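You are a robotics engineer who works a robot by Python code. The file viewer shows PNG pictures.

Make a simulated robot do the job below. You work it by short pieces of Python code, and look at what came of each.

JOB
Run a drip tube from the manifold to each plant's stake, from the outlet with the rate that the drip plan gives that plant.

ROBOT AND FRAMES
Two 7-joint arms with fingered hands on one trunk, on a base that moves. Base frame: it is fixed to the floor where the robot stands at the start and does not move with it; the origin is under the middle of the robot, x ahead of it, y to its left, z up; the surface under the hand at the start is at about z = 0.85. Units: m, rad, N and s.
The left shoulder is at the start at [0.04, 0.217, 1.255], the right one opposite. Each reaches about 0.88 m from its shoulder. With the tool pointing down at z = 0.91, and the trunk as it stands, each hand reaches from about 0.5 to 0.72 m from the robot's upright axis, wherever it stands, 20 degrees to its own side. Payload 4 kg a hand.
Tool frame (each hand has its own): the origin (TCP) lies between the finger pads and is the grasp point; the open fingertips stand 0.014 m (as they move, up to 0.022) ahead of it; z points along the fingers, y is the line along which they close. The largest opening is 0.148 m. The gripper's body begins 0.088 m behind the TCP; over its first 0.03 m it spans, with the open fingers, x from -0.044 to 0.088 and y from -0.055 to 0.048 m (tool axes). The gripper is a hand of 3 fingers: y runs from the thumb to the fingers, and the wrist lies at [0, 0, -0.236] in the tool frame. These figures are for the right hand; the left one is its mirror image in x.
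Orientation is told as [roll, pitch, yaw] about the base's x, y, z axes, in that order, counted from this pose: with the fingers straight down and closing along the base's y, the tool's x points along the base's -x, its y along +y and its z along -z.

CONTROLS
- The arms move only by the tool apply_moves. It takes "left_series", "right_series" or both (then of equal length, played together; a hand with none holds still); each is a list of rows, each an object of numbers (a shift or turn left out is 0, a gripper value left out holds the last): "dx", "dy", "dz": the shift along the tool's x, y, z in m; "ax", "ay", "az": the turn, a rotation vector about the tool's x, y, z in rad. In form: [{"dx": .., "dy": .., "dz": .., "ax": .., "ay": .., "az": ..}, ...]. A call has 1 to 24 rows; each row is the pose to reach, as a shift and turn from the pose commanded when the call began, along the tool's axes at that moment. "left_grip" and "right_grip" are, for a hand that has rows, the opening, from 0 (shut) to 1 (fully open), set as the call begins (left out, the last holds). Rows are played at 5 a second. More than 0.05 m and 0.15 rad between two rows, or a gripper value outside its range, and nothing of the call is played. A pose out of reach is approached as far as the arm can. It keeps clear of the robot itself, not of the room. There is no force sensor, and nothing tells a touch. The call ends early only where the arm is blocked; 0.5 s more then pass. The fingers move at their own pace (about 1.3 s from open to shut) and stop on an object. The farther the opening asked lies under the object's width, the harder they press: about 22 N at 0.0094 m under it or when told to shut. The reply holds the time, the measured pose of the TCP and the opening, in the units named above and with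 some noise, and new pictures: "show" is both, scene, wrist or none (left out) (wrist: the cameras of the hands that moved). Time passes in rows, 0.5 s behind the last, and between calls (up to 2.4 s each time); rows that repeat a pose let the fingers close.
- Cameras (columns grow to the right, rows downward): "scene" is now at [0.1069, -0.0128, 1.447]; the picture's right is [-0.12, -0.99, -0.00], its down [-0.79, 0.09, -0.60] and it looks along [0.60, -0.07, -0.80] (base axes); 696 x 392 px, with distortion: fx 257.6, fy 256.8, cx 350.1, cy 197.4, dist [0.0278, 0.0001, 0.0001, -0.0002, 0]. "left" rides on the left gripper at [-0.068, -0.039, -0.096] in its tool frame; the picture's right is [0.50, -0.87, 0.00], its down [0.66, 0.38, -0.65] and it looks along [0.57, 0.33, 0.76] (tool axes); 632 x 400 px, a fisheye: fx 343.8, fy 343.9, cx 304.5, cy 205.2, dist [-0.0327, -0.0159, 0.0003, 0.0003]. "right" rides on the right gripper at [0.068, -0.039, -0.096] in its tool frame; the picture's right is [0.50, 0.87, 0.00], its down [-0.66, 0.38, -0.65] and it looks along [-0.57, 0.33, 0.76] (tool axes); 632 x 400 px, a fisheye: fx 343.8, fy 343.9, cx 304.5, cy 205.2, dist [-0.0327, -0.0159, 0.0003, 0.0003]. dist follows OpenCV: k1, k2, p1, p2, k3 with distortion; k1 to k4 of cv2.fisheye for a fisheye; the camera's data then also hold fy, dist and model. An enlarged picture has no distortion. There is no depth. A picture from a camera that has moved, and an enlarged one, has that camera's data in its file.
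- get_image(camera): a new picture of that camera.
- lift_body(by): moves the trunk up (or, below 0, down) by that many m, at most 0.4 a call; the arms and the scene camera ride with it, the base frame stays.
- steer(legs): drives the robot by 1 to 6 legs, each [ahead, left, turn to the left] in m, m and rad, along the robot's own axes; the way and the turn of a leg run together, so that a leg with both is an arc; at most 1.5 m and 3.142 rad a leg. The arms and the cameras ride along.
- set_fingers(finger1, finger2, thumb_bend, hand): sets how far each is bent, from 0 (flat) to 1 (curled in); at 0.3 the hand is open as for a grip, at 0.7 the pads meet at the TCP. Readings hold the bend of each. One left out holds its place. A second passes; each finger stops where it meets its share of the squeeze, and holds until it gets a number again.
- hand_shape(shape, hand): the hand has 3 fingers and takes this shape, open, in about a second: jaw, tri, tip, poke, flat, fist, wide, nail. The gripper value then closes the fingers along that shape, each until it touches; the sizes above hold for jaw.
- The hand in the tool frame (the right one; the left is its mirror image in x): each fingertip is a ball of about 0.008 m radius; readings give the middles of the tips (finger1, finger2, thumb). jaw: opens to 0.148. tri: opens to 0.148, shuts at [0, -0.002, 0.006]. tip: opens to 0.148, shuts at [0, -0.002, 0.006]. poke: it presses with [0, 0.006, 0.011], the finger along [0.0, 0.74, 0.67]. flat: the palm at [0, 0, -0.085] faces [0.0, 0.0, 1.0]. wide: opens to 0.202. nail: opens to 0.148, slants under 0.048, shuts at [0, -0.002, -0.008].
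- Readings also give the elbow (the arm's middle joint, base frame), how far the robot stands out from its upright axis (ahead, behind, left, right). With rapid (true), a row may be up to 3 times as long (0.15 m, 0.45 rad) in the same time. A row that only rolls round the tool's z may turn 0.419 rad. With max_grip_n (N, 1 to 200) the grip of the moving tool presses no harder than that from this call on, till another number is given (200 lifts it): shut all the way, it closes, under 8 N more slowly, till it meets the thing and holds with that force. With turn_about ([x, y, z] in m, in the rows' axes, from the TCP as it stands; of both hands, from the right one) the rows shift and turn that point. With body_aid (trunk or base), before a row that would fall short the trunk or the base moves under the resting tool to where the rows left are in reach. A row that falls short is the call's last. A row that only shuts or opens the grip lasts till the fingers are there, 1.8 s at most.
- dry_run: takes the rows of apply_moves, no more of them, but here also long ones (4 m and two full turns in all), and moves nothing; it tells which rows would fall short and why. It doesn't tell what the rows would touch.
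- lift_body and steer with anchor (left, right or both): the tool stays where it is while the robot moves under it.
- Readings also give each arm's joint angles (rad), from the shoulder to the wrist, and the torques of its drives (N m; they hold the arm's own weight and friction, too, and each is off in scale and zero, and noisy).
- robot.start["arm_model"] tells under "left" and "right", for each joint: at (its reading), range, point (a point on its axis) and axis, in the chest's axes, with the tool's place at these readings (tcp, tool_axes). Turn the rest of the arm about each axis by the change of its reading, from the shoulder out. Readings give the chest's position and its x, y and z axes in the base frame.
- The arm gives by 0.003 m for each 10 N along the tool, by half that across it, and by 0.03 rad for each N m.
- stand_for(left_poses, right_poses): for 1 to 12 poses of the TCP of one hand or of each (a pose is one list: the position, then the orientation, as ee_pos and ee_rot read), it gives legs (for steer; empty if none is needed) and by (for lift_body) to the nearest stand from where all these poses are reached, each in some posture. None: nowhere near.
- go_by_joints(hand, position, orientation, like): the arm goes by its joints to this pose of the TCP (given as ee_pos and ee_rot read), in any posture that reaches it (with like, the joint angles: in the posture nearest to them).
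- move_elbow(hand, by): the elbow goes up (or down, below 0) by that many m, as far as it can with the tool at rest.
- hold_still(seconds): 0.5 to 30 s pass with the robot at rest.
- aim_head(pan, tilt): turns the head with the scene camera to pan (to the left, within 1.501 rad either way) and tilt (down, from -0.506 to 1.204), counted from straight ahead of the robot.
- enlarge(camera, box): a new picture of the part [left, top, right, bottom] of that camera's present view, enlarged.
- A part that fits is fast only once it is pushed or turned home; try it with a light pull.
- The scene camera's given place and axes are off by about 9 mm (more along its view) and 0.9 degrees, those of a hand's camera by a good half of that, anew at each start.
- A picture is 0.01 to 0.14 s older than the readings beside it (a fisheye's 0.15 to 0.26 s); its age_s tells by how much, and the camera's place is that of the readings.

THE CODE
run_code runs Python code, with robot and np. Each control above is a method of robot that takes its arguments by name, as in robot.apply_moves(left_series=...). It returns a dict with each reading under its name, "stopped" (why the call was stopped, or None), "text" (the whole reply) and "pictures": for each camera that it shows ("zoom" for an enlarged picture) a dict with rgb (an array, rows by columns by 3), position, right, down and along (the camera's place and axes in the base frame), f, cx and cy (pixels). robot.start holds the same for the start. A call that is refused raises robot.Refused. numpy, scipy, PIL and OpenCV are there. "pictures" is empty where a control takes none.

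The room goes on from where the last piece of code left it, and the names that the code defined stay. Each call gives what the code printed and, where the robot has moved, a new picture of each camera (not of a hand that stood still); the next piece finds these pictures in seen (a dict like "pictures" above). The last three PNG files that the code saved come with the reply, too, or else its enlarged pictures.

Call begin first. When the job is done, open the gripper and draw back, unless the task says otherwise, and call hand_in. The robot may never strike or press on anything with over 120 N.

Request:
begin()

```text
The code runs in /workdir/runs/start0.
t: 0.0
left_ee_pos: [0.4493, -0.0517, 1.0961]
left_ee_rot: [0.0, 0.0, 0.002]
left_gripper_width: 0.148
left_shape: jaw
left_bend: [0.3, 0.3, 0.3]
left_fingertips: [[-0.0711, 0.0416, 0.0059], [0.0714, 0.0408, 0.0054], [0.0, -0.0823, 0.0065]]
left_joint angles: [1.81, 0.108, -1.634, 1.621, -1.92, 1.843, -0.653]
left_joint torques: [17.03, 1.47, 6.29, 0.16, -0.07, -0.12, -0.02]
left_elbow: [0.3979, 0.2256, 1.3383]
right_ee_pos: [0.3247, -0.4555, 1.1543]
right_ee_rot: [0.003, -0.001, 0.0]
right_gripper_width: 0.1478
right_shape: jaw
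right_bend: [0.3, 0.3, 0.3]
right_fingertips: [[0.0715, 0.0414, 0.0056], [-0.071, 0.0412, 0.0058], [0.0, -0.0813, 0.0064]]
right_joint angles: [0.089, 2.007, 0.009, 2.053, -1.679, 1.756, 1.47]
right_joint torques: [6.32, 13.64, 6.07, -2.04, -0.25, 0.16, 0.08]
right_elbow: [0.0565, -0.5446, 1.4122]
trunk travel left (down, up): [-0.425, 0.081]
robot x, y, heading: [0.0011, 0.0001, 0.002]
stands out: [0.545, 0.276, 0.284, 0.628]
chest position: [0.0054, -0.0016, 1.2538]
chest axes: [[1.0, 0.0, -0.0037], [0.0, 1.0, 0.0021], [0.0037, -0.0021, 1.0]]
head pan, tilt: [-0.119, 0.92]
at 0 s; pictures: scene, right, left
```

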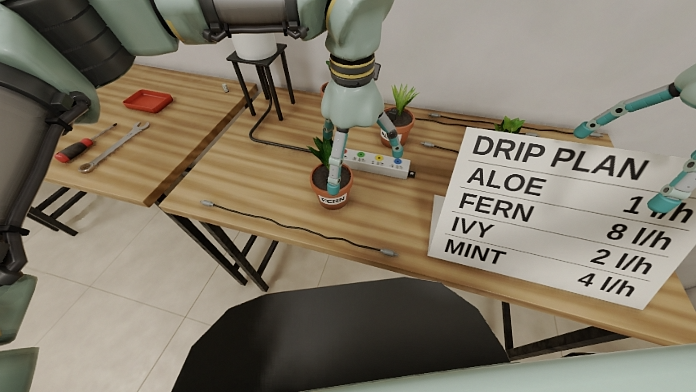

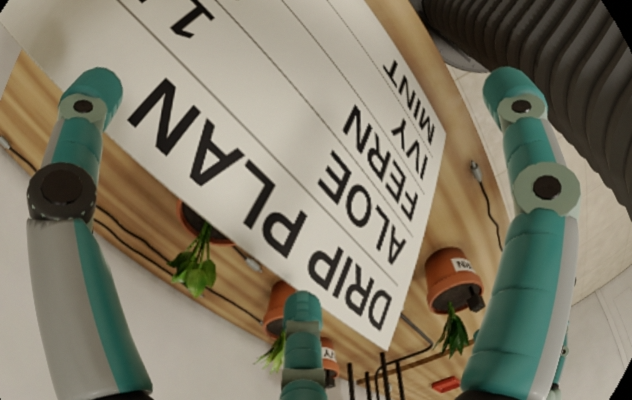

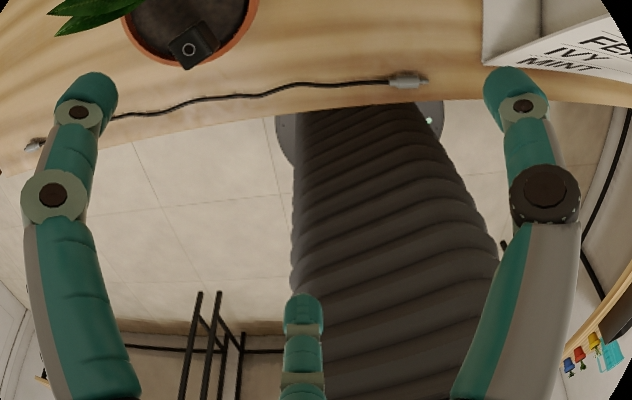

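```python
import numpy as np, cv2
from PIL import Image
print(robot.start.keys())
print(robot.start['arm_model'])
r=robot.enlarge(camera='scene', box=[280,70,460,220]); 
print(r['text'])
r=robot.enlarge(camera='scene', box=[400,90,696,320]); 
r=robot.enlarge(camera='scene', box=[170,170,430,300]); 
```

```text
dict_keys(['stopped', 'text', 't', 'left_ee_pos', 'left_ee_rot', 'left_gripper_width', 'left_shape', 'left_bend', 'left_fingertips', 'left_joint angles', 'left_joint torques', 'left_elbow', 'right_ee_pos', 'right_ee_rot', 'right_gripper_width', 'right_shape', 'right_bend', 'right_fingertips', 'right_joint angles', 'right_joint torques', 'right_elbow', 'trunk travel left (down, up)', 'robot x, y, heading', 'stands out', 'chest position', 'chest axes', 'head pan, tilt', 'pictures', 'arm_model'])
{'left': {'at': [1.8106, 0.10838, -1.63293, 1.62071, -1.91951, 1.84342, -0.65328], 'range': [[-1.15192, 2.96706], [-0.40143, 2.56563], [-2.56563, 2.56563], [0.03491, 2.51327], [-2.86234, 2.86234], [-2.86234, 2.86234], [-3.00197, 3.00197]], 'point': [[0.0354, 0.1491, 0.0006], [0.0354, 0.2192, 0.0005], [0.1411, 0.2312, 0.0267], [0.3914, 0.2291, 0.087], [0.4269, 0.1423, 0.0902], [0.4404, -0.0459, 0.0819], [0.4408, -0.0461, 0.0269]], 'axis': [[0.0, -1.0, 0.0021], [-0.2411, 0.0021, 0.9705], [-0.9648, -0.1087, -0.2394], [0.2341, 0.0596, -0.9704], [-0.0715, 0.9965, 0.044], [0.6841, 0.5289, 0.5024], [-0.0062, 0.0039, 1.0]], 'slides': [False, False, False, False, False, False, False], 'tcp': [0.4419, -0.0468, -0.1538], 'tool_axes': [[-1.0, -0.0009, -0.0062], [-0.0009, 1.0, -0.0039], [0.0062, -0.0039, -1.0]]}, 'right': {'at': [0.08831, 2.00748, 0.00908, 2.05251, -1.67936, 1.75528, 1.46939], 'range': [[-1.15192, 2.96706], [-0.40143, 2.56563], [-2.56563, 2.56563], [0.03491, 2.51327], [-2.86234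, 2.86234], [-2.86234, 2.86234], [-3.00197, 3.00197]], 'point': [[0.0354, -0.1437, 0.0013], [0.0354, -0.2139, 0.0014], [0.0312, -0.3131, 0.0478], [0.0511, -0.5444, 0.159], [0.1439, -0.5308, 0.1621], [0.3139, -0.4509, 0.1418], [0.3142, -0.451, 0.0868]], 'axis': [[0.0, -1.0, 0.0021], [-0.9958, -0.0002, -0.0919], [-0.0389, -0.9052, 0.4231], [-0.0923, 0.4249, 0.9005], [0.8998, 0.423, -0.1073], [0.0916, 0.8607, -0.5009], [0.0066, -0.0015, -1.0]], 'slides': [False, False, False, False, False, False, False], 'tcp': [0.3154, -0.4513, -0.0939], 'tool_axes': [[-1.0, 0.0006, -0.0066], [0.0007, 1.0, -0.0015], [0.0066, -0.0015, -1.0]]}}
2.60 times; it has an f, cx and cy of its own
at 0 s; pictures: 002_zoom.png, 003_zoom.png, 004_zoom.png
```

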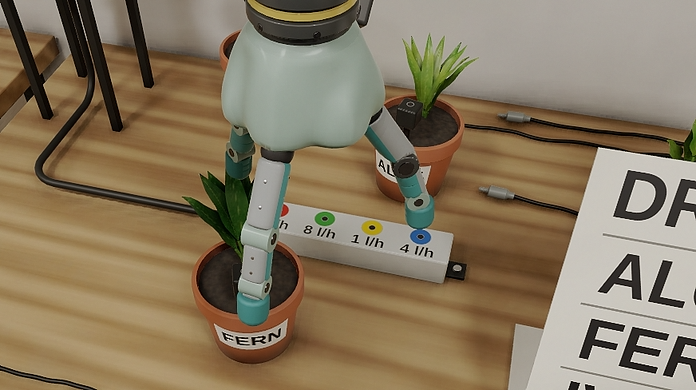

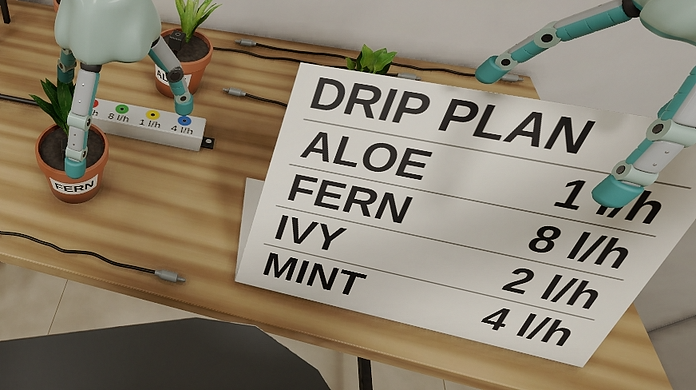

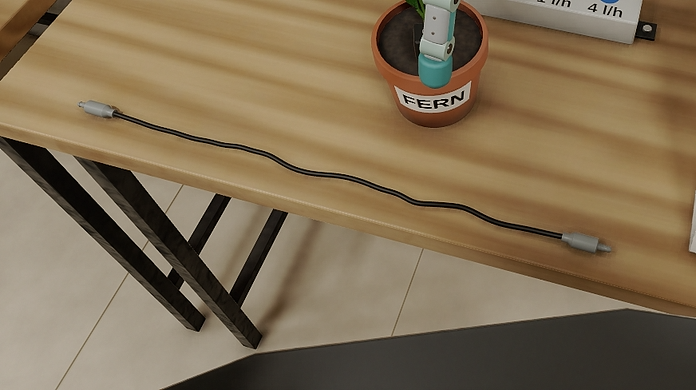

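```python
from scipy.spatial.transform import Rotation as Rot
import pickle
R0=np.diag([-1.,1,-1])
def rpy2R(r): return Rot.from_euler('xyz',r).as_matrix()@R0
def R2rpy(R): return Rot.from_matrix(R@R0.T).as_euler('xyz')
S={'last':robot.start}
def upd(r):
    if 'left_ee_pos' in r: S['last']=r
    if r.get('stopped'): print('STOPPED:',r['stopped'])
    return r
def pose(h):
    r=S['last']; return np.array(r[h+'_ee_pos']), rpy2R(r[h+'_ee_rot'])
print({k:(v if k!='rgb' else v.shape) for k,v in robot.start['pictures']['scene'].items()})
print({k:(v if k!='rgb' else v.shape) for k,v in robot.start['pictures']['left'].items()})
def ray(pic,u,v):
    fx=pic['f']; fy=pic.get('fy',fx) or fx
    K=np.array([[fx,0,pic['cx']],[0,fy,pic['cy']],[0,0,1.]])
    p=np.array([[[u,v]]],float)
    d=pic.get('dist'); m=pic.get('model')
    if d is not None and len(d)==4:
        q=cv2.fisheye.undistortPoints(p,K,np.array(d,float))[0,0]
    elif d is not None and len(d)==5:
        q=cv2.undistortPoints(p,K,np.array(d,float))[0,0]
    else: q=np.array([(u-pic['cx'])/fx,(v-pic['cy'])/fy])
    w=q[0]*np.array(pic['right'])+q[1]*np.array(pic['down'])+np.array(pic['along'])
    return np.array(pic['position']), w/np.linalg.norm(w)
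def onz(pic,u,v,z=0.85):
    o,w=ray(pic,u,v); return o+w*(z-o[2])/w[2]
def proj(pic,P):
    fx=pic['f']; fy=pic.get('fy',fx) or fx
    K=np.array([[fx,0,pic['cx']],[0,fy,pic['cy']],[0,0,1.]])
    P=np.atleast_2d(P)-np.array(pic['position'])
    C=np.stack([P@np.array(pic[k]) for k in('right','down','along')],1)
    d=pic.get('dist')
    if d is not None and len(d)==4:
        r=np.hypot(C[:,0],C[:,1]); th=np.arctan2(r,C[:,2]); td=th*(1+d[0]*th**2+d[1]*th**4+d[2]*th**6+d[3]*th**8)
        return np.stack([fx*td*C[:,0]/r+pic['cx'],fy*td*C[:,1]/r+pic['cy']],1).squeeze()
    if d is not None and len(d)==5:
        return cv2.projectPoints(C,np.zeros(3),np.zeros(3),K,np.array(d,float))[0].squeeze()
    return np.stack([fx*C[:,0]/C[:,2]+pic['cx'],fy*C[:,1]/C[:,2]+pic['cy']],1).squeeze()
def tri(obs):
    A=np.zeros((3,3));b=np.zeros(3);rs=[]
    for pic,u,v in obs:
        o,w=ray(pic,u,v);M=np.eye(3)-np.outer(w,w);A+=M;b+=M@o;rs.append((o,M))
    P=np.linalg.solve(A,b)
    return P,[round(float(np.linalg.norm(M@(P-o))),4) for o,M in rs]
np.set_printoptions(precision=4,suppress=True)
p=robot.start['pictures']['scene']
for n,(u,v) in dict(t1a=(207,203),t1b=(388,253),fern=(333,207),signBL=(428,256),signBR=(643,309),man=(408,178),aloe=(395,145),tabFL=(158,208),tabBR=(608,135)).items(): print(n,onz(p,u,v))
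```

```text
{'position': array([ 0.1069, -0.0128,  1.447 ]), 'right': array([-0.1177, -0.993 , -0.0017]), 'down': array([-0.7917,  0.0949, -0.6034]), 'along': array([ 0.5994, -0.0697, -0.7974]), 'f': 257.6, 'cx': 350.1, 'cy': 197.4, 'fy': 256.8, 'dist': array([ 0.0278,  0.0001,  0.0001, -0.0002,  0.    ]), 'model': 'radial', 'age_s': 0.035, 'rgb': (392, 696, 3)}
{'position': array([ 0.5178, -0.0903,  1.1903]), 'right': array([-4.987e-01, -8.668e-01,  7.000e-04]), 'down': array([-0.6553,  0.3776,  0.6542]), 'along': array([-0.5674,  0.3258, -0.7563]), 'f': 343.8, 'cx': 304.5, 'cy': 205.2, 'fy': 343.9, 'dist': array([-0.0327, -0.0159,  0.0003,  0.0003]), 'model': 'fisheye', 'age_s': 0.233, 'rgb': (400, 632, 3)}
t1a [0.5842 0.3406 0.85  ]
t1b [ 0.3713 -0.1383  0.85  ]
fern [ 0.5275 -0.013   0.85  ]
signBL [ 0.3521 -0.2345  0.85  ]
signBR [ 0.1859 -0.6473  0.85  ]
man [ 0.609  -0.2507  0.85  ]
aloe [ 0.7617 -0.2444  0.85  ]
tabFL [0.5824 0.4698 0.85  ]
tabBR [ 0.7182 -0.9768  0.85  ]
at 0 s; pictures: none, as the robot has not moved
```

```python
CMD={}
def cmdpose(h):
    return CMD.get(h) or pose(h)
def rows_to(h,targets,step=0.04,astep=0.12,start=None):
    p0,Rs=start or pose(h)
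    rows=[];pp,Rp=p0,Rs
    for (p,R) in targets:
        p=np.array(p,float)
        rv=Rot.from_matrix(Rp.T@R).as_rotvec()
        n=max(1,int(np.ceil(max(np.linalg.norm(p-pp)/step,np.linalg.norm(rv)/astep)-1e-9)))
        for i in range(1,n+1):
            pi=pp+(p-pp)*i/n;Ri=Rp@Rot.from_rotvec(rv*i/n).as_matrix()
            rows.append((pi,Ri))
        pp,Rp=p,R
    return rows
def rel(rows,p0,Rs):
    out=[]
    for pi,Ri in rows:
        d=Rs.T@(pi-p0);a=Rot.from_matrix(Rs.T@Ri).as_rotvec()
        out.append(dict(dx=float(d[0]),dy=float(d[1]),dz=float(d[2]),ax=float(a[0]),ay=float(a[1]),az=float(a[2])))
    return out
def move(h,p=None,R=None,via=(),step=0.04,astep=0.12,grip=None,show=None,hold=0,**kw):
    p0,Rs=pose(h)
    if p is None:p=p0
    if R is None:R=Rs
    rows=rows_to(h,list(via)+[(p,R)],step,astep)
    rows+= [rows[-1]]*hold
    r=None
    while rows:
        ch,rows=rows[:24],rows[24:]
        p0,Rs=pose(h)
        a={h+'_series':rel(ch,p0,Rs)}
        if grip is not None:a[h+'_grip']=grip
        if show and not rows:a['show']=show
        r=upd(robot.apply_moves(**a,**kw))
        e=np.linalg.norm(pose(h)[0]-ch[-1][0])
        if r.get('stopped') or e>0.02:
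            print('short',e,r['text'][:400]);break
    pe,Re=pose(h)
    print(h,'at',pe,'rpy',R2rpy(Re),'err',pe-np.array(p),'aerr',round(np.linalg.norm(Rot.from_matrix(Re.T@R).as_rotvec()),3),'w',r[h+'_gripper_width'])
    return r
def dry(h,targets):
    p0,Rs=pose(h)
    r=robot.dry_run(**{h+'_series':rel(targets,p0,Rs)});print(r['text']);return r
r=upd(robot.lift_body(by=0.08))
print(r['text'])
r=move('left',[0.40,0.35,1.25],rpy2R([0,0,0.6]))
r=upd(robot.aim_head(pan=-0.35,tilt=0.85))
```

```text
t: 1.7
left_ee_pos: [0.4503, -0.052, 1.1755]
left_ee_rot: [0.002, 0.001, 0.0]
left_gripper_width: 0.148
left_shape: jaw
left_bend: [0.3, 0.3, 0.3]
left_fingertips: [[-0.0711, 0.0416, 0.0059], [0.0714, 0.0408, 0.0054], [0.0, -0.0823, 0.0065]]
left_joint angles: [1.806, 0.108, -1.632, 1.618, -1.923, 1.848, -0.656]
left_joint torques: [17.43, 1.95, 6.5, -0.13, 0.0, -0.05, -0.04]
left_elbow: [0.3998, 0.2268, 1.4215]
right_ee_pos: [0.3245, -0.4552, 1.2343]
right_ee_rot: [0.003, 0.001, 0.0]
right_gripper_width: 0.1478
right_shape: jaw
right_bend: [0.3, 0.3, 0.3]
right_fingertips: [[0.0715, 0.0414, 0.0056], [-0.071, 0.0412, 0.0058], [0.0, -0.0813, 0.0064]]
right_joint angles: [0.087, 2.005, 0.007, 2.053, -1.679, 1.754, 1.47]
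right_joint torques: [7.28, 14.08, 6.51, -2.23, -0.09, 0.28, 0.11]
right_elbow: [0.0559, -0.5471, 1.4941]
trunk travel left (down, up): [-0.505, 0.001]
robot x, y, heading: [0.0011, 0.0001, 0.002]
stands out: [0.545, 0.276, 0.284, 0.629]
chest position: [0.0049, -0.0031, 1.3331]
chest axes: [[1.0, 0.0, -0.0038], [0.0, 1.0, 0.0022], [0.0038, -0.0022, 1.0]]
head pan, tilt: [-0.119, 0.92]
left at [0.3973 0.3533 1.2513] rpy [0.002 0.003 0.599] err [-0.0027  0.0033  0.0013] aerr 0.004 w 0.148
at 6 s; pictures: scene, right, left
```

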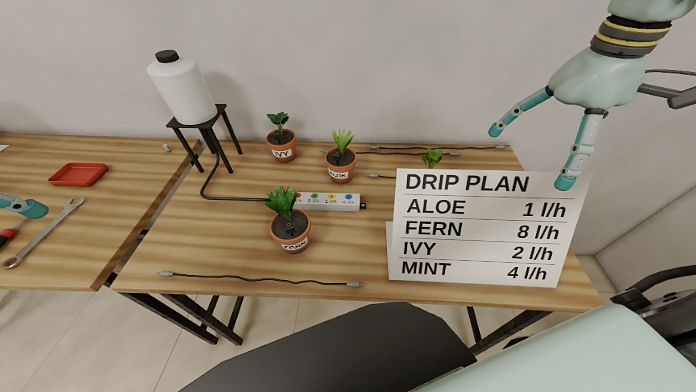

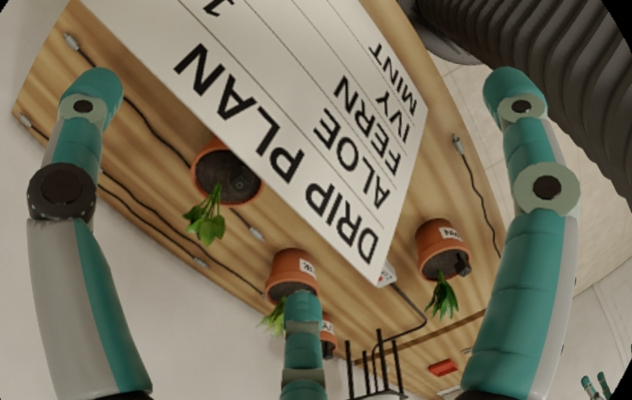

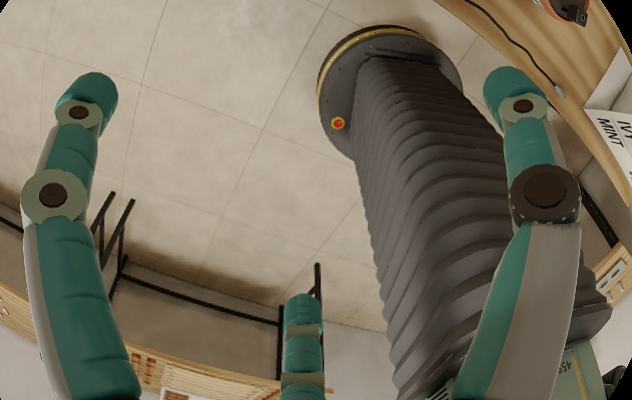

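```python
def zoom(cam,box):
    r=robot.enlarge(camera=cam,box=[int(b) for b in box]);return r['pictures']['zoom']
sc0=seen['scene']
z1=zoom('scene',[245,100,375,173+10])
z2=zoom('scene',[250,180,380,260])
z3=zoom('scene',[350,115,530,215])
print({k:v for k,v in z1.items() if k!='rgb'})
```

```text
{'position': array([ 0.1059, -0.0302,  1.5323]), 'right': array([-0.3438, -0.9391,  0.0008]), 'down': array([-0.7069,  0.2583, -0.6585]), 'along': array([ 0.6181, -0.2269, -0.7526]), 'f': 1210.0, 'cx': 535.1, 'cy': 457.0, 'age_s': 0.048}
at 6 s; pictures: 009_zoom.png, 010_zoom.png, 011_zoom.png
```

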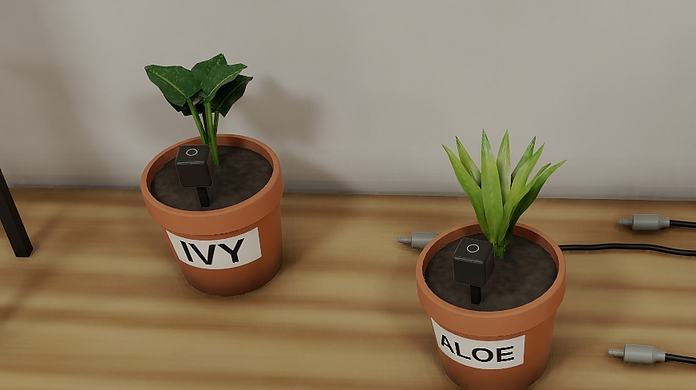

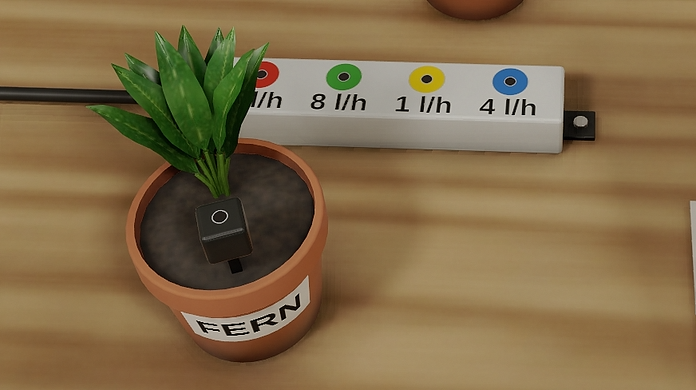

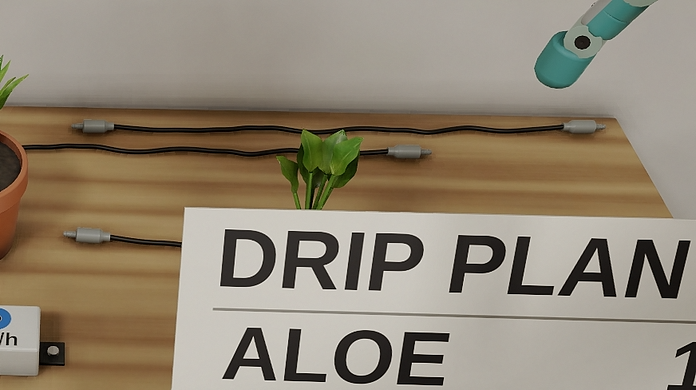

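```python
for n,(u,v) in dict(t1a=(165,273),t1b=(354,284),fern=(294,247),signBL=(388,279),signBR=(556,288),manR=(361,210),aloe=(341,178),ivy=(284,157),tabFL=(112,288),tabFR=(607,310),tabBR=(509,145),t2a=(374,147),t2b=(501,147),t3b=(455,154),t4a=(373,176)).items(): print(n,onz(sc0,u,v))
ims=[]
for pan,tilt in [(-1.3,0.7),(1.2,0.7)]:
    r=upd(robot.aim_head(pan=pan,tilt=tilt)); ims.append(r['pictures']['scene'])
    Image.fromarray(ims[-1]['rgb']).save(f'look{len(ims)}.png')
r=upd(robot.aim_head(pan=-0.7,tilt=0.8))
```

```text
t1a [0.5804 0.3396 0.85  ]
t1b [ 0.3688 -0.1383  0.85  ]
fern [ 0.5376 -0.0094  0.85  ]
signBL [ 0.35  -0.231  0.85 ]
signBR [ 0.1785 -0.6386  0.85  ]
manR [ 0.6004 -0.251   0.85  ]
aloe [ 0.7695 -0.2372  0.85  ]
ivy [ 0.9642 -0.0587  0.85  ]
tabFL [0.5828 0.4625 0.85  ]
tabFR [ 0.0959 -0.7085  0.85  ]
tabBR [ 0.7131 -0.969   0.85  ]
t2a [ 0.8991 -0.4292  0.85  ]
t2b [ 0.7138 -0.9285  0.85  ]
t3b [ 0.7415 -0.7224  0.85  ]
t4a [ 0.7381 -0.3548  0.85  ]
at 13 s; pictures: scene, look1.png, look2.png
```

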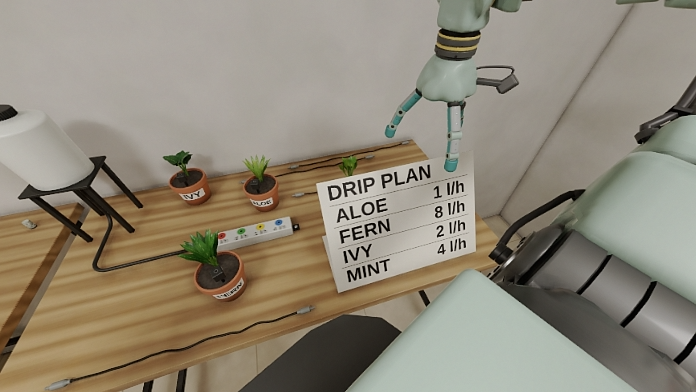

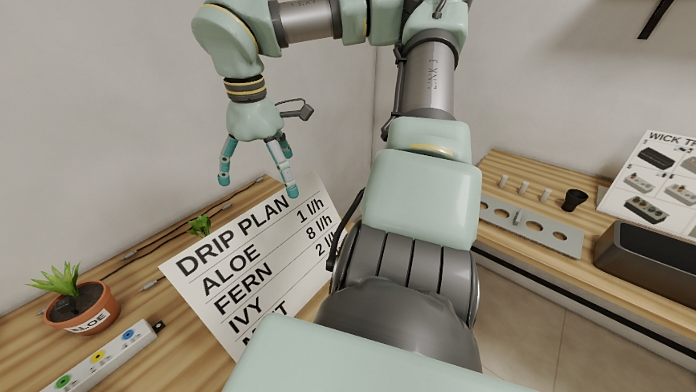

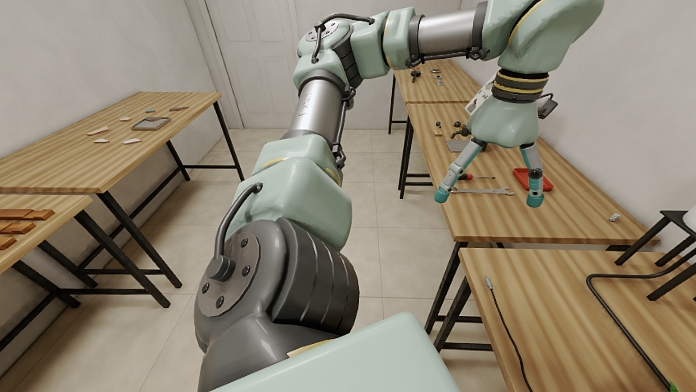

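```python
PSI=-0.394
ea=np.array([np.cos(PSI),np.sin(PSI),0]);el=np.array([-np.sin(PSI),np.cos(PSI),0]);ez=np.array([0,0,1.])
TT=np.stack([ea,el,ez],1)
def T(P): return TT.T@np.array(P)      # base -> table frame (ahead,left,z)
def B(*P): return TT@np.array(P[0] if len(P)==1 else P,float)
s0=robot.start['pictures']
for n,obs in dict(
 signTL=[(s0['scene'],466,127),(sc0,397,168),(s0['right'],388,350)],
 signBL=[(s0['scene'],428,256),(sc0,388,279),(s0['right'],445,126)],
 t1b=[(s0['scene'],388,253),(sc0,354,284),(s0['right'],476,171),(s0['left'],406,80)],
 t1a=[(s0['scene'],207,203),(sc0,165,273),(s0['left'],36,145)],
 fernstake=[(z2,220,216),(s0['left'],189,49)],
 t4a=[(s0['scene'],428,145),(z3,91,235),(s0['right'],253,264)],
 ).items():
    P,e=tri(obs);print(n,P,T(P),e)
r=robot.get_image(camera='left');pl=r['pictures']['left']
Image.fromarray(pl['rgb']).resize((1264,800)).save('a.png')
print(pl['position'])
```

```text
signTL [ 0.4804 -0.2808  1.1278] [ 0.5513 -0.0749  1.1278] [0.0067, 0.0049, 0.011]
signBL [ 0.3415 -0.229   0.8624] [ 0.4033 -0.0804  0.8624] [0.0051, 0.0043, 0.0091]
t1b [ 0.3638 -0.132   0.8607] [0.3866 0.0178 0.8607] [0.0045, 0.0045, 0.0041, 0.0083]
t1a [0.563  0.3251 0.8701] [0.395  0.5163 0.8701] [0.0044, 0.0038, 0.0082]
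fernstake [ 0.5105 -0.0134  1.0028] [0.4765 0.1836 1.0028] [0.0023, 0.0023]
t4a [ 0.7137 -0.3405  0.8751] [ 0.7897 -0.0405  0.8751] [0.005, 0.0036, 0.0081]
[0.4753 0.3601 1.3475]
at 13 s; pictures: a.png
```

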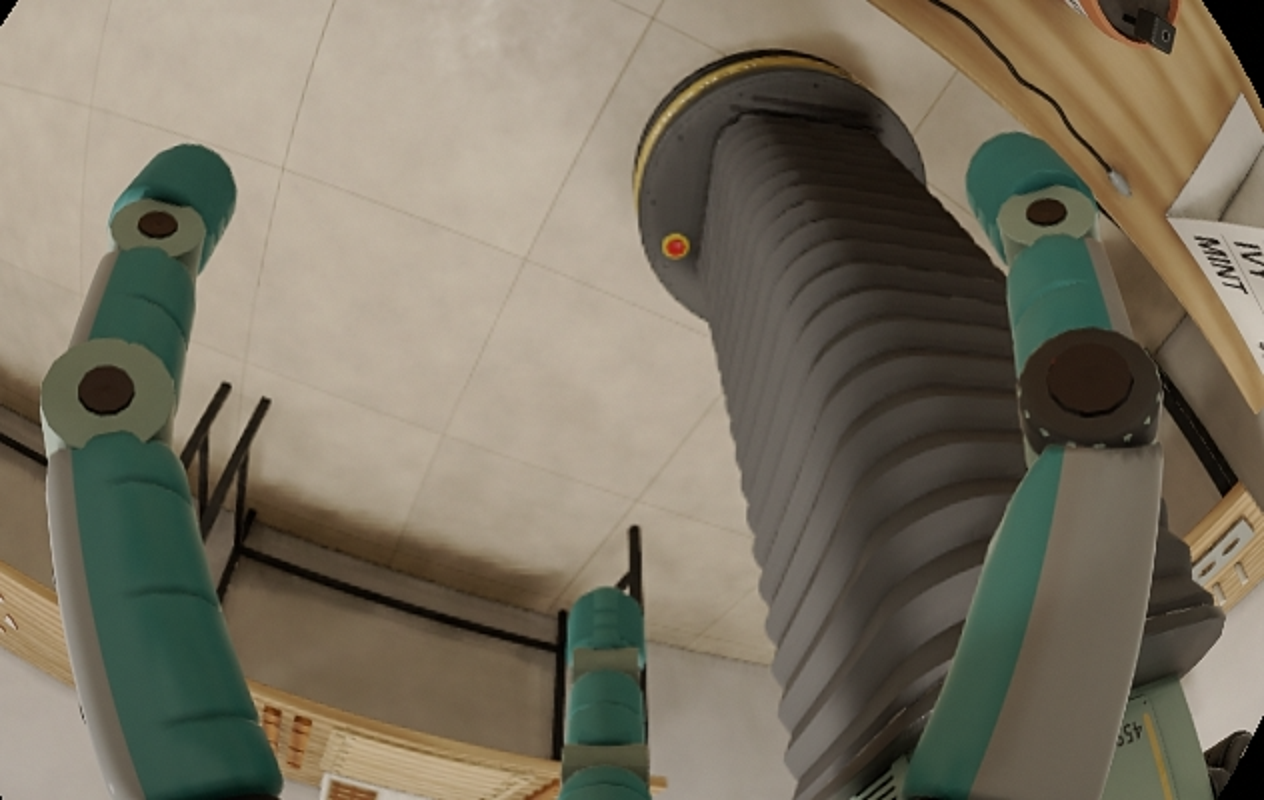

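```python
for z in (0.1,0.2,0.3):
    print(z,[onz(pl,u,v,z)[:2] for u,v in [(317,95),(385,25),(462,88),(370,57),(440,65),(338,123)]])
# dark top edge in the scene camera
for z in (1.0,1.1,1.2):
    print(z,[onz(s0['scene'],u,v,z)[:2] for u,v in [(226,310),(267,294),(350,286),(440,287),(475,310)]])
# silhouette of the bellows in left cams: vertical planes
for pic,pts in [(pl,[(352,158),(380,290),(395,390),(462,90),(500,135),(590,265),(612,310)]),(s0['left'],[(297,112),(290,250),(295,290),(413,103),(460,170),(498,240)])]:
    for u,v in pts:
        o,w=ray(pic,u,v); n=np.array([-w[1],w[0]]);n/=np.linalg.norm(n); t=-(o[:2]@w[:2])/(w[:2]@w[:2]); print((u,v),'closest pt',o+t*w,n, o[:2]@n)
```

```text
0.1 [array([-0.0409,  0.2731]), array([0.2743, 0.053 ]), array([ 0.0749, -0.3186]), array([0.1387, 0.0903]), array([ 0.154 , -0.1948]), array([-0.1578,  0.1764])]
0.2 [array([0.0005, 0.28  ]), array([0.2904, 0.0776]), array([ 0.107 , -0.2642]), array([0.1656, 0.1119]), array([ 0.1797, -0.1503]), array([-0.1071,  0.1911])]
0.3 [array([0.0419, 0.287 ]), array([0.3065, 0.1023]), array([ 0.1391, -0.2098]), array([0.1926, 0.1335]), array([ 0.2055, -0.1058]), array([-0.0563,  0.2058])]
1.0 [array([0.2389, 0.1748]), array([0.2562, 0.1113]), array([ 0.2525, -0.0291]), array([ 0.233, -0.182]), array([ 0.1912, -0.2257])]
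1.1 [array([0.2093, 0.1329]), array([0.2228, 0.0835]), array([ 0.2199, -0.0255]), array([ 0.2048, -0.1441]), array([ 0.1723, -0.178 ])]
1.2 [array([0.1798, 0.0909]), array([0.1894, 0.0558]), array([ 0.1873, -0.0218]), array([ 0.1766, -0.1063]), array([ 0.1535, -0.1304])]
(352, 158) closest pt [-0.0605  0.181   0.5102] [ 0.317  -0.9484] -0.19085533469544003
(380, 290) closest pt [-0.0604  0.1724  0.9711] [ 0.3306 -0.9438] -0.18268927981990093
(395, 390) closest pt [-0.0604  0.1713  1.1805] [ 0.3325 -0.9431] -0.18158678149545185
(462, 90) closest pt [ 0.1903 -0.1143  0.4788] [ 0.8572 -0.515 ] 0.22197385688643667
(500, 135) closest pt [ 0.1841 -0.1133  0.7286] [ 0.8518 -0.5239] 0.21617787568745023
(590, 265) closest pt [ 0.1872 -0.1138  1.1217] [ 0.8545 -0.5194] 0.21911893344763386
(612, 310) closest pt [ 0.1886 -0.114   1.2135] [ 0.8557 -0.5175] 0.22035774881188466
(297, 112) closest pt [0.1102 0.1715 0.1664] [-0.5405 -0.8413] -0.20389913790114195
(290, 250) closest pt [0.1131 0.1735 0.7611] [-0.5461 -0.8377] -0.20714159915442074
(295, 290) closest pt [0.1033 0.1667 0.8493] [-0.527  -0.8499] -0.19611556627588056
(413, 103) closest pt [ 0.0293 -0.1731  0.2959] [ 0.167 -0.986] 0.17551794650468067
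(460, 170) closest pt [ 0.0355 -0.1835  0.65  ] [ 0.1897 -0.9818] 0.1869028999857254
(498, 240) closest pt [ 0.0361 -0.1845  0.8505] [ 0.1919 -0.9814] 0.18796314249630863
at 13 s; pictures: none, as the robot has not moved
```

```python
r=upd(robot.steer(legs=[[0,0,PSI]]))
print(r['robot x, y, heading'])
def tips(h):
    r=S['last'];print(h,r[h+'_shape'],r[h+'_gripper_width'],r[h+'_bend'],r[h+'_fingertips'])
def grip(h,g,n=1,**kw):
    r=upd(robot.apply_moves(**{h+'_series':[{}]*n,h+'_grip':g},**kw));return r
shots=[]
for sh in ['jaw','tri','tip','nail']:
    upd(robot.hand_shape(shape=sh,hand='left'));tips('left')
    for g in (0.3,0.15,0.08,0):
        r=grip('left',g,n=4,show='wrist');tips('left')
        if g in(0.15,0):shots.append(r['pictures']['left']['rgb'])
Image.fromarray(np.vstack([np.hstack(shots[i:i+2]) for i in range(0,8,2)])).save('a.png')
```

```text
[0.0003, -0.0028, -0.401]
left jaw 0.148 [0.3, 0.3, 0.3] [[-0.0711, 0.0416, 0.0059], [0.0714, 0.0408, 0.0054], [0.0, -0.0823, 0.0065]]
left jaw 0.0452 [0.58, 0.58, 0.58] [[-0.026, 0.0144, 0.0062], [0.0254, 0.0158, 0.0058], [0.0004, -0.0299, 0.0047]]
left jaw 0.0217 [0.64, 0.64, 0.64] [[-0.0161, 0.0086, 0.0059], [0.0156, 0.0096, 0.0066], [-0.001, -0.0188, 0.0056]]
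left jaw 0.0105 [0.67, 0.67, 0.67] [[-0.0111, 0.0072, 0.0054], [0.0108, 0.0072, 0.0058], [-0.0001, -0.0147, 0.006]]
left jaw 0.0 [0.71, 0.71, 0.7] [[-0.0052, 0.0041, 0.0057], [0.0047, 0.0043, 0.0058], [0.0001, -0.0049, 0.0067]]
left tri 0.1386 [0.32, 0.33, 0.33] [[-0.0671, 0.0392, 0.0087], [0.0649, 0.037, 0.0085], [0.0002, -0.0748, 0.0084]]
left tri 0.0431 [0.58, 0.58, 0.58] [[-0.0256, 0.0158, 0.006], [0.0258, 0.0148, 0.006], [0.0, -0.0298, 0.0055]]
left tri 0.0205 [0.64, 0.64, 0.64] [[-0.0164, 0.0092, 0.006], [0.0161, 0.009, 0.0056], [-0.0002, -0.0198, 0.0062]]
left tri 0.0112 [0.67, 0.67, 0.67] [[-0.0113, 0.0066, 0.0061], [0.0121, 0.0072, 0.0067], [-0.0001, -0.0137, 0.0065]]
left tri 0.0 [0.71, 0.71, 0.7] [[-0.0056, 0.0031, 0.0066], [0.0037, 0.0038, 0.0058], [0.0002, -0.0046, 0.0063]]
left tip 0.1385 [0.32, 0.33, 0.33] [[-0.0672, 0.0392, 0.008], [0.0661, 0.0371, 0.0092], [-0.0005, -0.0754, 0.0079]]
left tip 0.0455 [0.58, 0.58, 0.58] [[-0.0256, 0.0149, 0.0041], [0.0266, 0.0144, 0.0062], [0.0008, -0.0304, 0.006]]
left tip 0.0217 [0.64, 0.64, 0.64] [[-0.0163, 0.0091, 0.0061], [0.0172, 0.0093, 0.0066], [-0.0001, -0.0188, 0.005]]
left tip 0.0115 [0.68, 0.68, 0.67] [[-0.012, 0.0066, 0.0052], [0.0097, 0.0063, 0.0049], [0.0002, -0.013, 0.0065]]
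left tip 0.0 [0.71, 0.71, 0.7] [[-0.0048, 0.0029, 0.0059], [0.0046, 0.0024, 0.0058], [0.0007, -0.0045, 0.0068]]
left nail 0.1405 [0.33, 0.33, 0.32] [[-0.0663, 0.0378, 0.0083], [0.0654, 0.0384, 0.0072], [0.0002, -0.0807, 0.0066]]
left nail 0.0466 [0.62, 0.62, 0.5] [[-0.0263, 0.0153, -0.0082], [0.0252, 0.0153, -0.0084], [-0.0003, -0.0305, -0.0086]]
left nail 0.0214 [0.7, 0.7, 0.57] [[-0.0157, 0.0089, -0.0082], [0.0158, 0.0089, -0.0083], [-0.0001, -0.0187, -0.0084]]
left nail 0.0119 [0.72, 0.72, 0.6] [[-0.0122, 0.0067, -0.0094], [0.012, 0.0068, -0.0083], [0.0003, -0.0142, -0.0086]]
left nail 0.0 [0.75, 0.75, 0.83] [[-0.0054, 0.0039, -0.0091], [0.0052, 0.0042, -0.0083], [0.0003, -0.0053, -0.0082]]
at 48 s; pictures: scene, right, left, a.png
```

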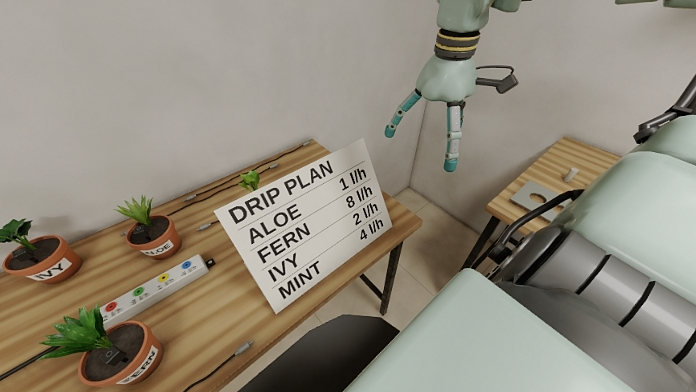

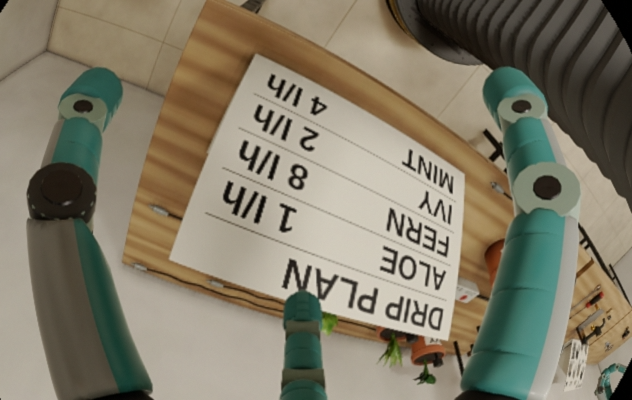

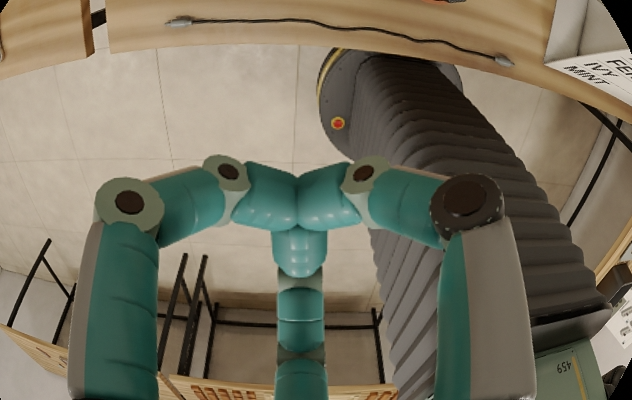

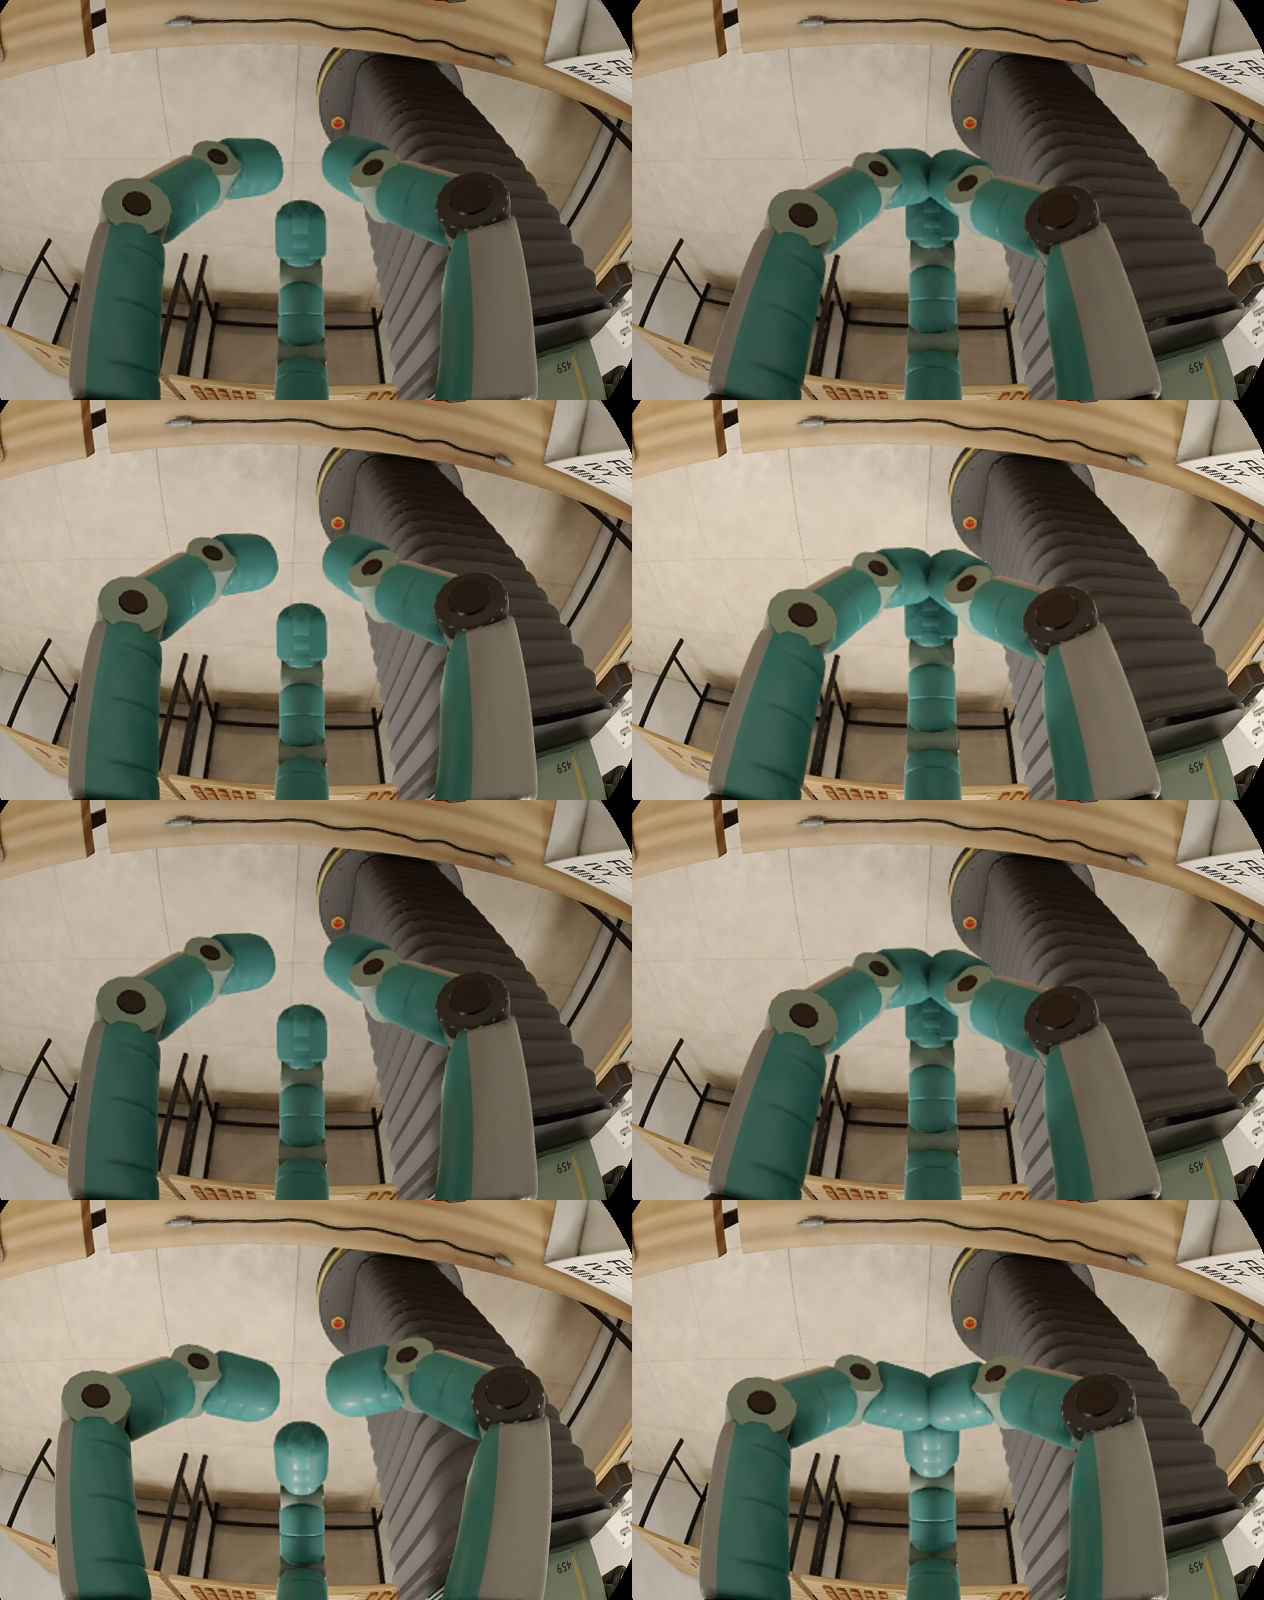

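```python
upd(robot.hand_shape(shape='jaw',hand='left'))
upd(robot.aim_head(pan=0.3,tilt=0.9))
def shot(cam):
    return robot.get_image(camera=cam)['pictures'][cam]
def zoomP(cam,P,half=53,pic=None):
    pic=pic or shot(cam)
    u,v=proj(pic,P);H,W=pic['rgb'].shape[:2]
    hh=half*H/W
    u=np.clip(u,half,W-half);v=np.clip(v,hh,H-hh)
    return zoom(cam,[u-half,v-hh,u+half,v+hh])
P1=np.array([0.575,0.333,0.86])
r=move('left',P1+[0,0,0.10],rpy2R([0,0,0.3]),via=[(P1+[0,0,0.3],rpy2R([0,0,0.3]))])
A=shot('left');zA=zoomP('left',P1,70,A)
r=move('left',P1+[0,0,0.04],rpy2R([0,0,PSI+0.3]))
Bp=shot('left');zB=zoomP('left',P1,80,Bp)
```

```text
left at [0.5784 0.3304 0.9588] rpy [ 0.001 -0.004  0.297] err [ 0.0034 -0.0026 -0.0012] aerr 0.005 w 0.1465
left at [0.5742 0.3328 0.9009] rpy [-0.002  0.005 -0.094] err [-0.0008 -0.0002  0.0009] aerr 0.005 w 0.1465
at 55 s; pictures: scene, left, 043_zoom.png, 046_zoom.png
```

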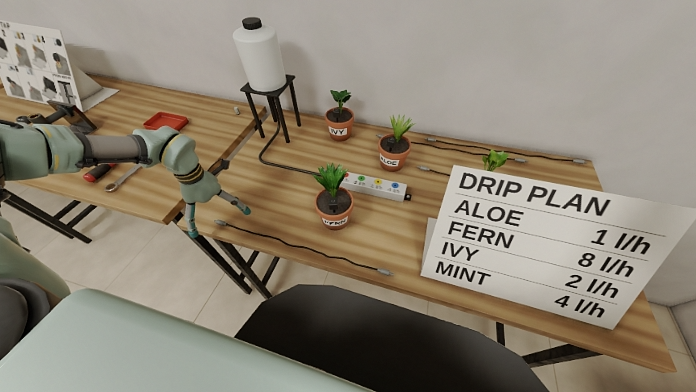

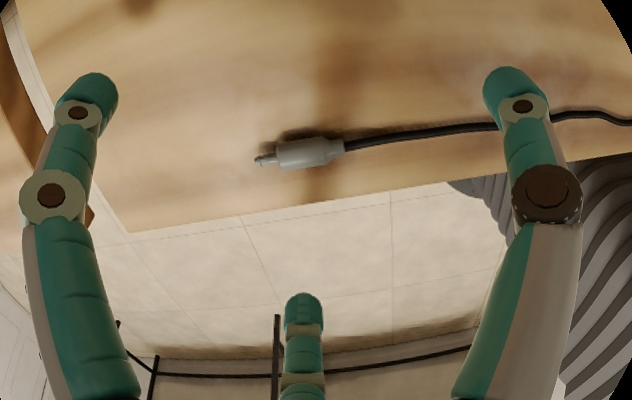

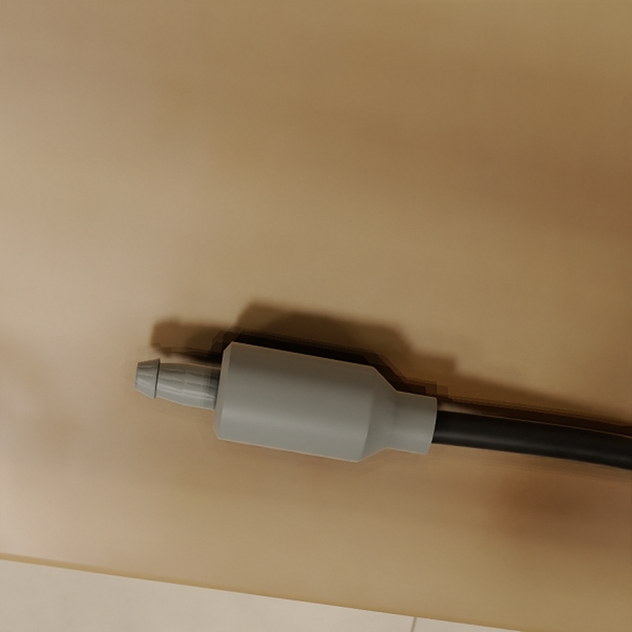

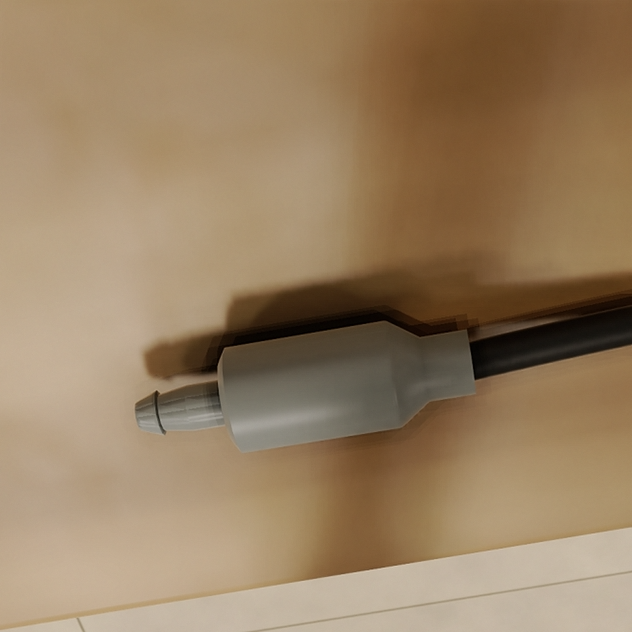

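```python
print({k:v for k,v in zA.items() if k!='rgb'})
tip,e=tri([(zA,137,378),(zB,137,413)]);print(tip,e)
rear,e=tri([(zA,435,420),(zB,472,362)]);print(rear,e)
sh,e=tri([(zA,219,388),(zB,222,401)]);print(sh,e)
bk,e=tri([(zA,366,413),(zB,395,375)]);print(bk,e)
print(np.linalg.norm(tip-rear),np.linalg.norm(tip-sh),np.linalg.norm(bk-sh))
d=np.linalg.norm(sh-zB['position']);print(d, 'dia',108*d/zB['f'],'noz',44*d/zB['f'],'neck',65*d/zB['f'],'tube',38*d/zB['f'])
```

```text
{'position': array([0.6531, 0.3134, 1.0544]), 'right': array([-0.2247, -0.9744, -0.0019]), 'down': array([-0.7391,  0.1692,  0.652 ]), 'along': array([-0.635 ,  0.1479, -0.7582]), 'f': 1410.3, 'cx': 327.5, 'cy': 797.2, 'age_s': 0.236}
[0.5742 0.3616 0.8546] [0.0017, 0.0017]
[0.5601 0.3196 0.8616] [0.0009, 0.0009]
[0.5711 0.3496 0.8582] [0.0015, 0.0015]
[0.5617 0.3295 0.8576] [0.001, 0.001]
0.04483442202601727 0.012912101687269147 0.022190686704663256
0.16506338979028293 dia 0.014013714407161827 noz 0.005709291054769632 neck 0.00843417996727332 tube 0.004930751365482864
at 55 s; pictures: none, as the robot has not moved
```

```python
r=move('left',P1+[0,0,0.10])
shots=[]
for b in (0.0,0.1,0.2,0.4,0.5,0.6,0.7,0.8,0.9,1.0):
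    r=upd(robot.set_fingers(thumb_bend=b,hand='left'));print(b,r['left_bend'],r['left_fingertips'][2])
    if b in(0,0.7,0.8,1.0):shots.append(shot('left')['rgb'])
for b in (0.5,0.6,0.63,0.66,0.7):
    r=upd(robot.set_fingers(finger1=b,finger2=b,hand='left'));print(b,r['left_bend'],r['left_fingertips'],r['left_gripper_width'])
    if b in(0.6,0.66):shots.append(shot('left')['rgb'])
Image.fromarray(np.vstack([np.hstack(shots[i:i+2]) for i in range(0,6,2)])).save('a.png')
```

```text
left at [0.5755 0.3331 0.9596] rpy [-0.002  0.004 -0.094] err [ 0.0005  0.0001 -0.0004] aerr 0.001 w 0.1465
0.0 [0.3, 0.3, 0.0] [0.0008, -0.1112, -0.0138]
0.1 [0.3, 0.3, 0.11] [-0.0001, -0.1037, -0.0067]
0.2 [0.3, 0.3, 0.15] [-0.0005, -0.0938, 0.0006]
0.4 [0.3, 0.3, 0.33] [-0.0005, -0.0744, 0.0056]
0.5 [0.3, 0.3, 0.5] [0.0001, -0.0421, 0.0038]
0.6 [0.3, 0.3, 0.6] [-0.0002, -0.0263, 0.0061]
0.7 [0.3, 0.3, 0.71] [-0.0001, -0.0081, 0.005]
0.8 [0.3, 0.3, 0.8] [0.0, 0.0093, -0.0058]
0.9 [0.3, 0.3, 0.95] [0.0002, 0.0207, -0.0218]
1.0 [0.3, 0.3, 1.0] [0.0005, 0.0272, -0.0429]
0.5 [0.46, 0.46, 1.0] [[-0.0441, 0.0249, 0.008], [0.0446, 0.0261, 0.008], [0.0005, 0.0272, -0.0429]] 0.053
0.6 [0.6, 0.6, 0.99] [[-0.023, 0.0128, 0.0066], [0.0226, 0.0135, 0.006], [0.0, 0.0276, -0.0381]] 0.0377
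0.63 [0.63, 0.63, 1.0] [[-0.018, 0.0102, 0.006], [0.0184, 0.0101, 0.0057], [0.0, 0.0276, -0.0381]] 0.0363
0.66 [0.66, 0.66, 1.0] [[-0.0135, 0.0082, 0.0058], [0.0131, 0.0084, 0.0056], [0.0, 0.0276, -0.0381]] 0.036
0.7 [0.7, 0.69, 1.0] [[-0.0069, 0.0037, 0.0067], [0.0085, 0.0044, 0.006], [-0.0003, 0.0279, -0.0411]] 0.0386
at 74 s; pictures: scene, left, a.png
```

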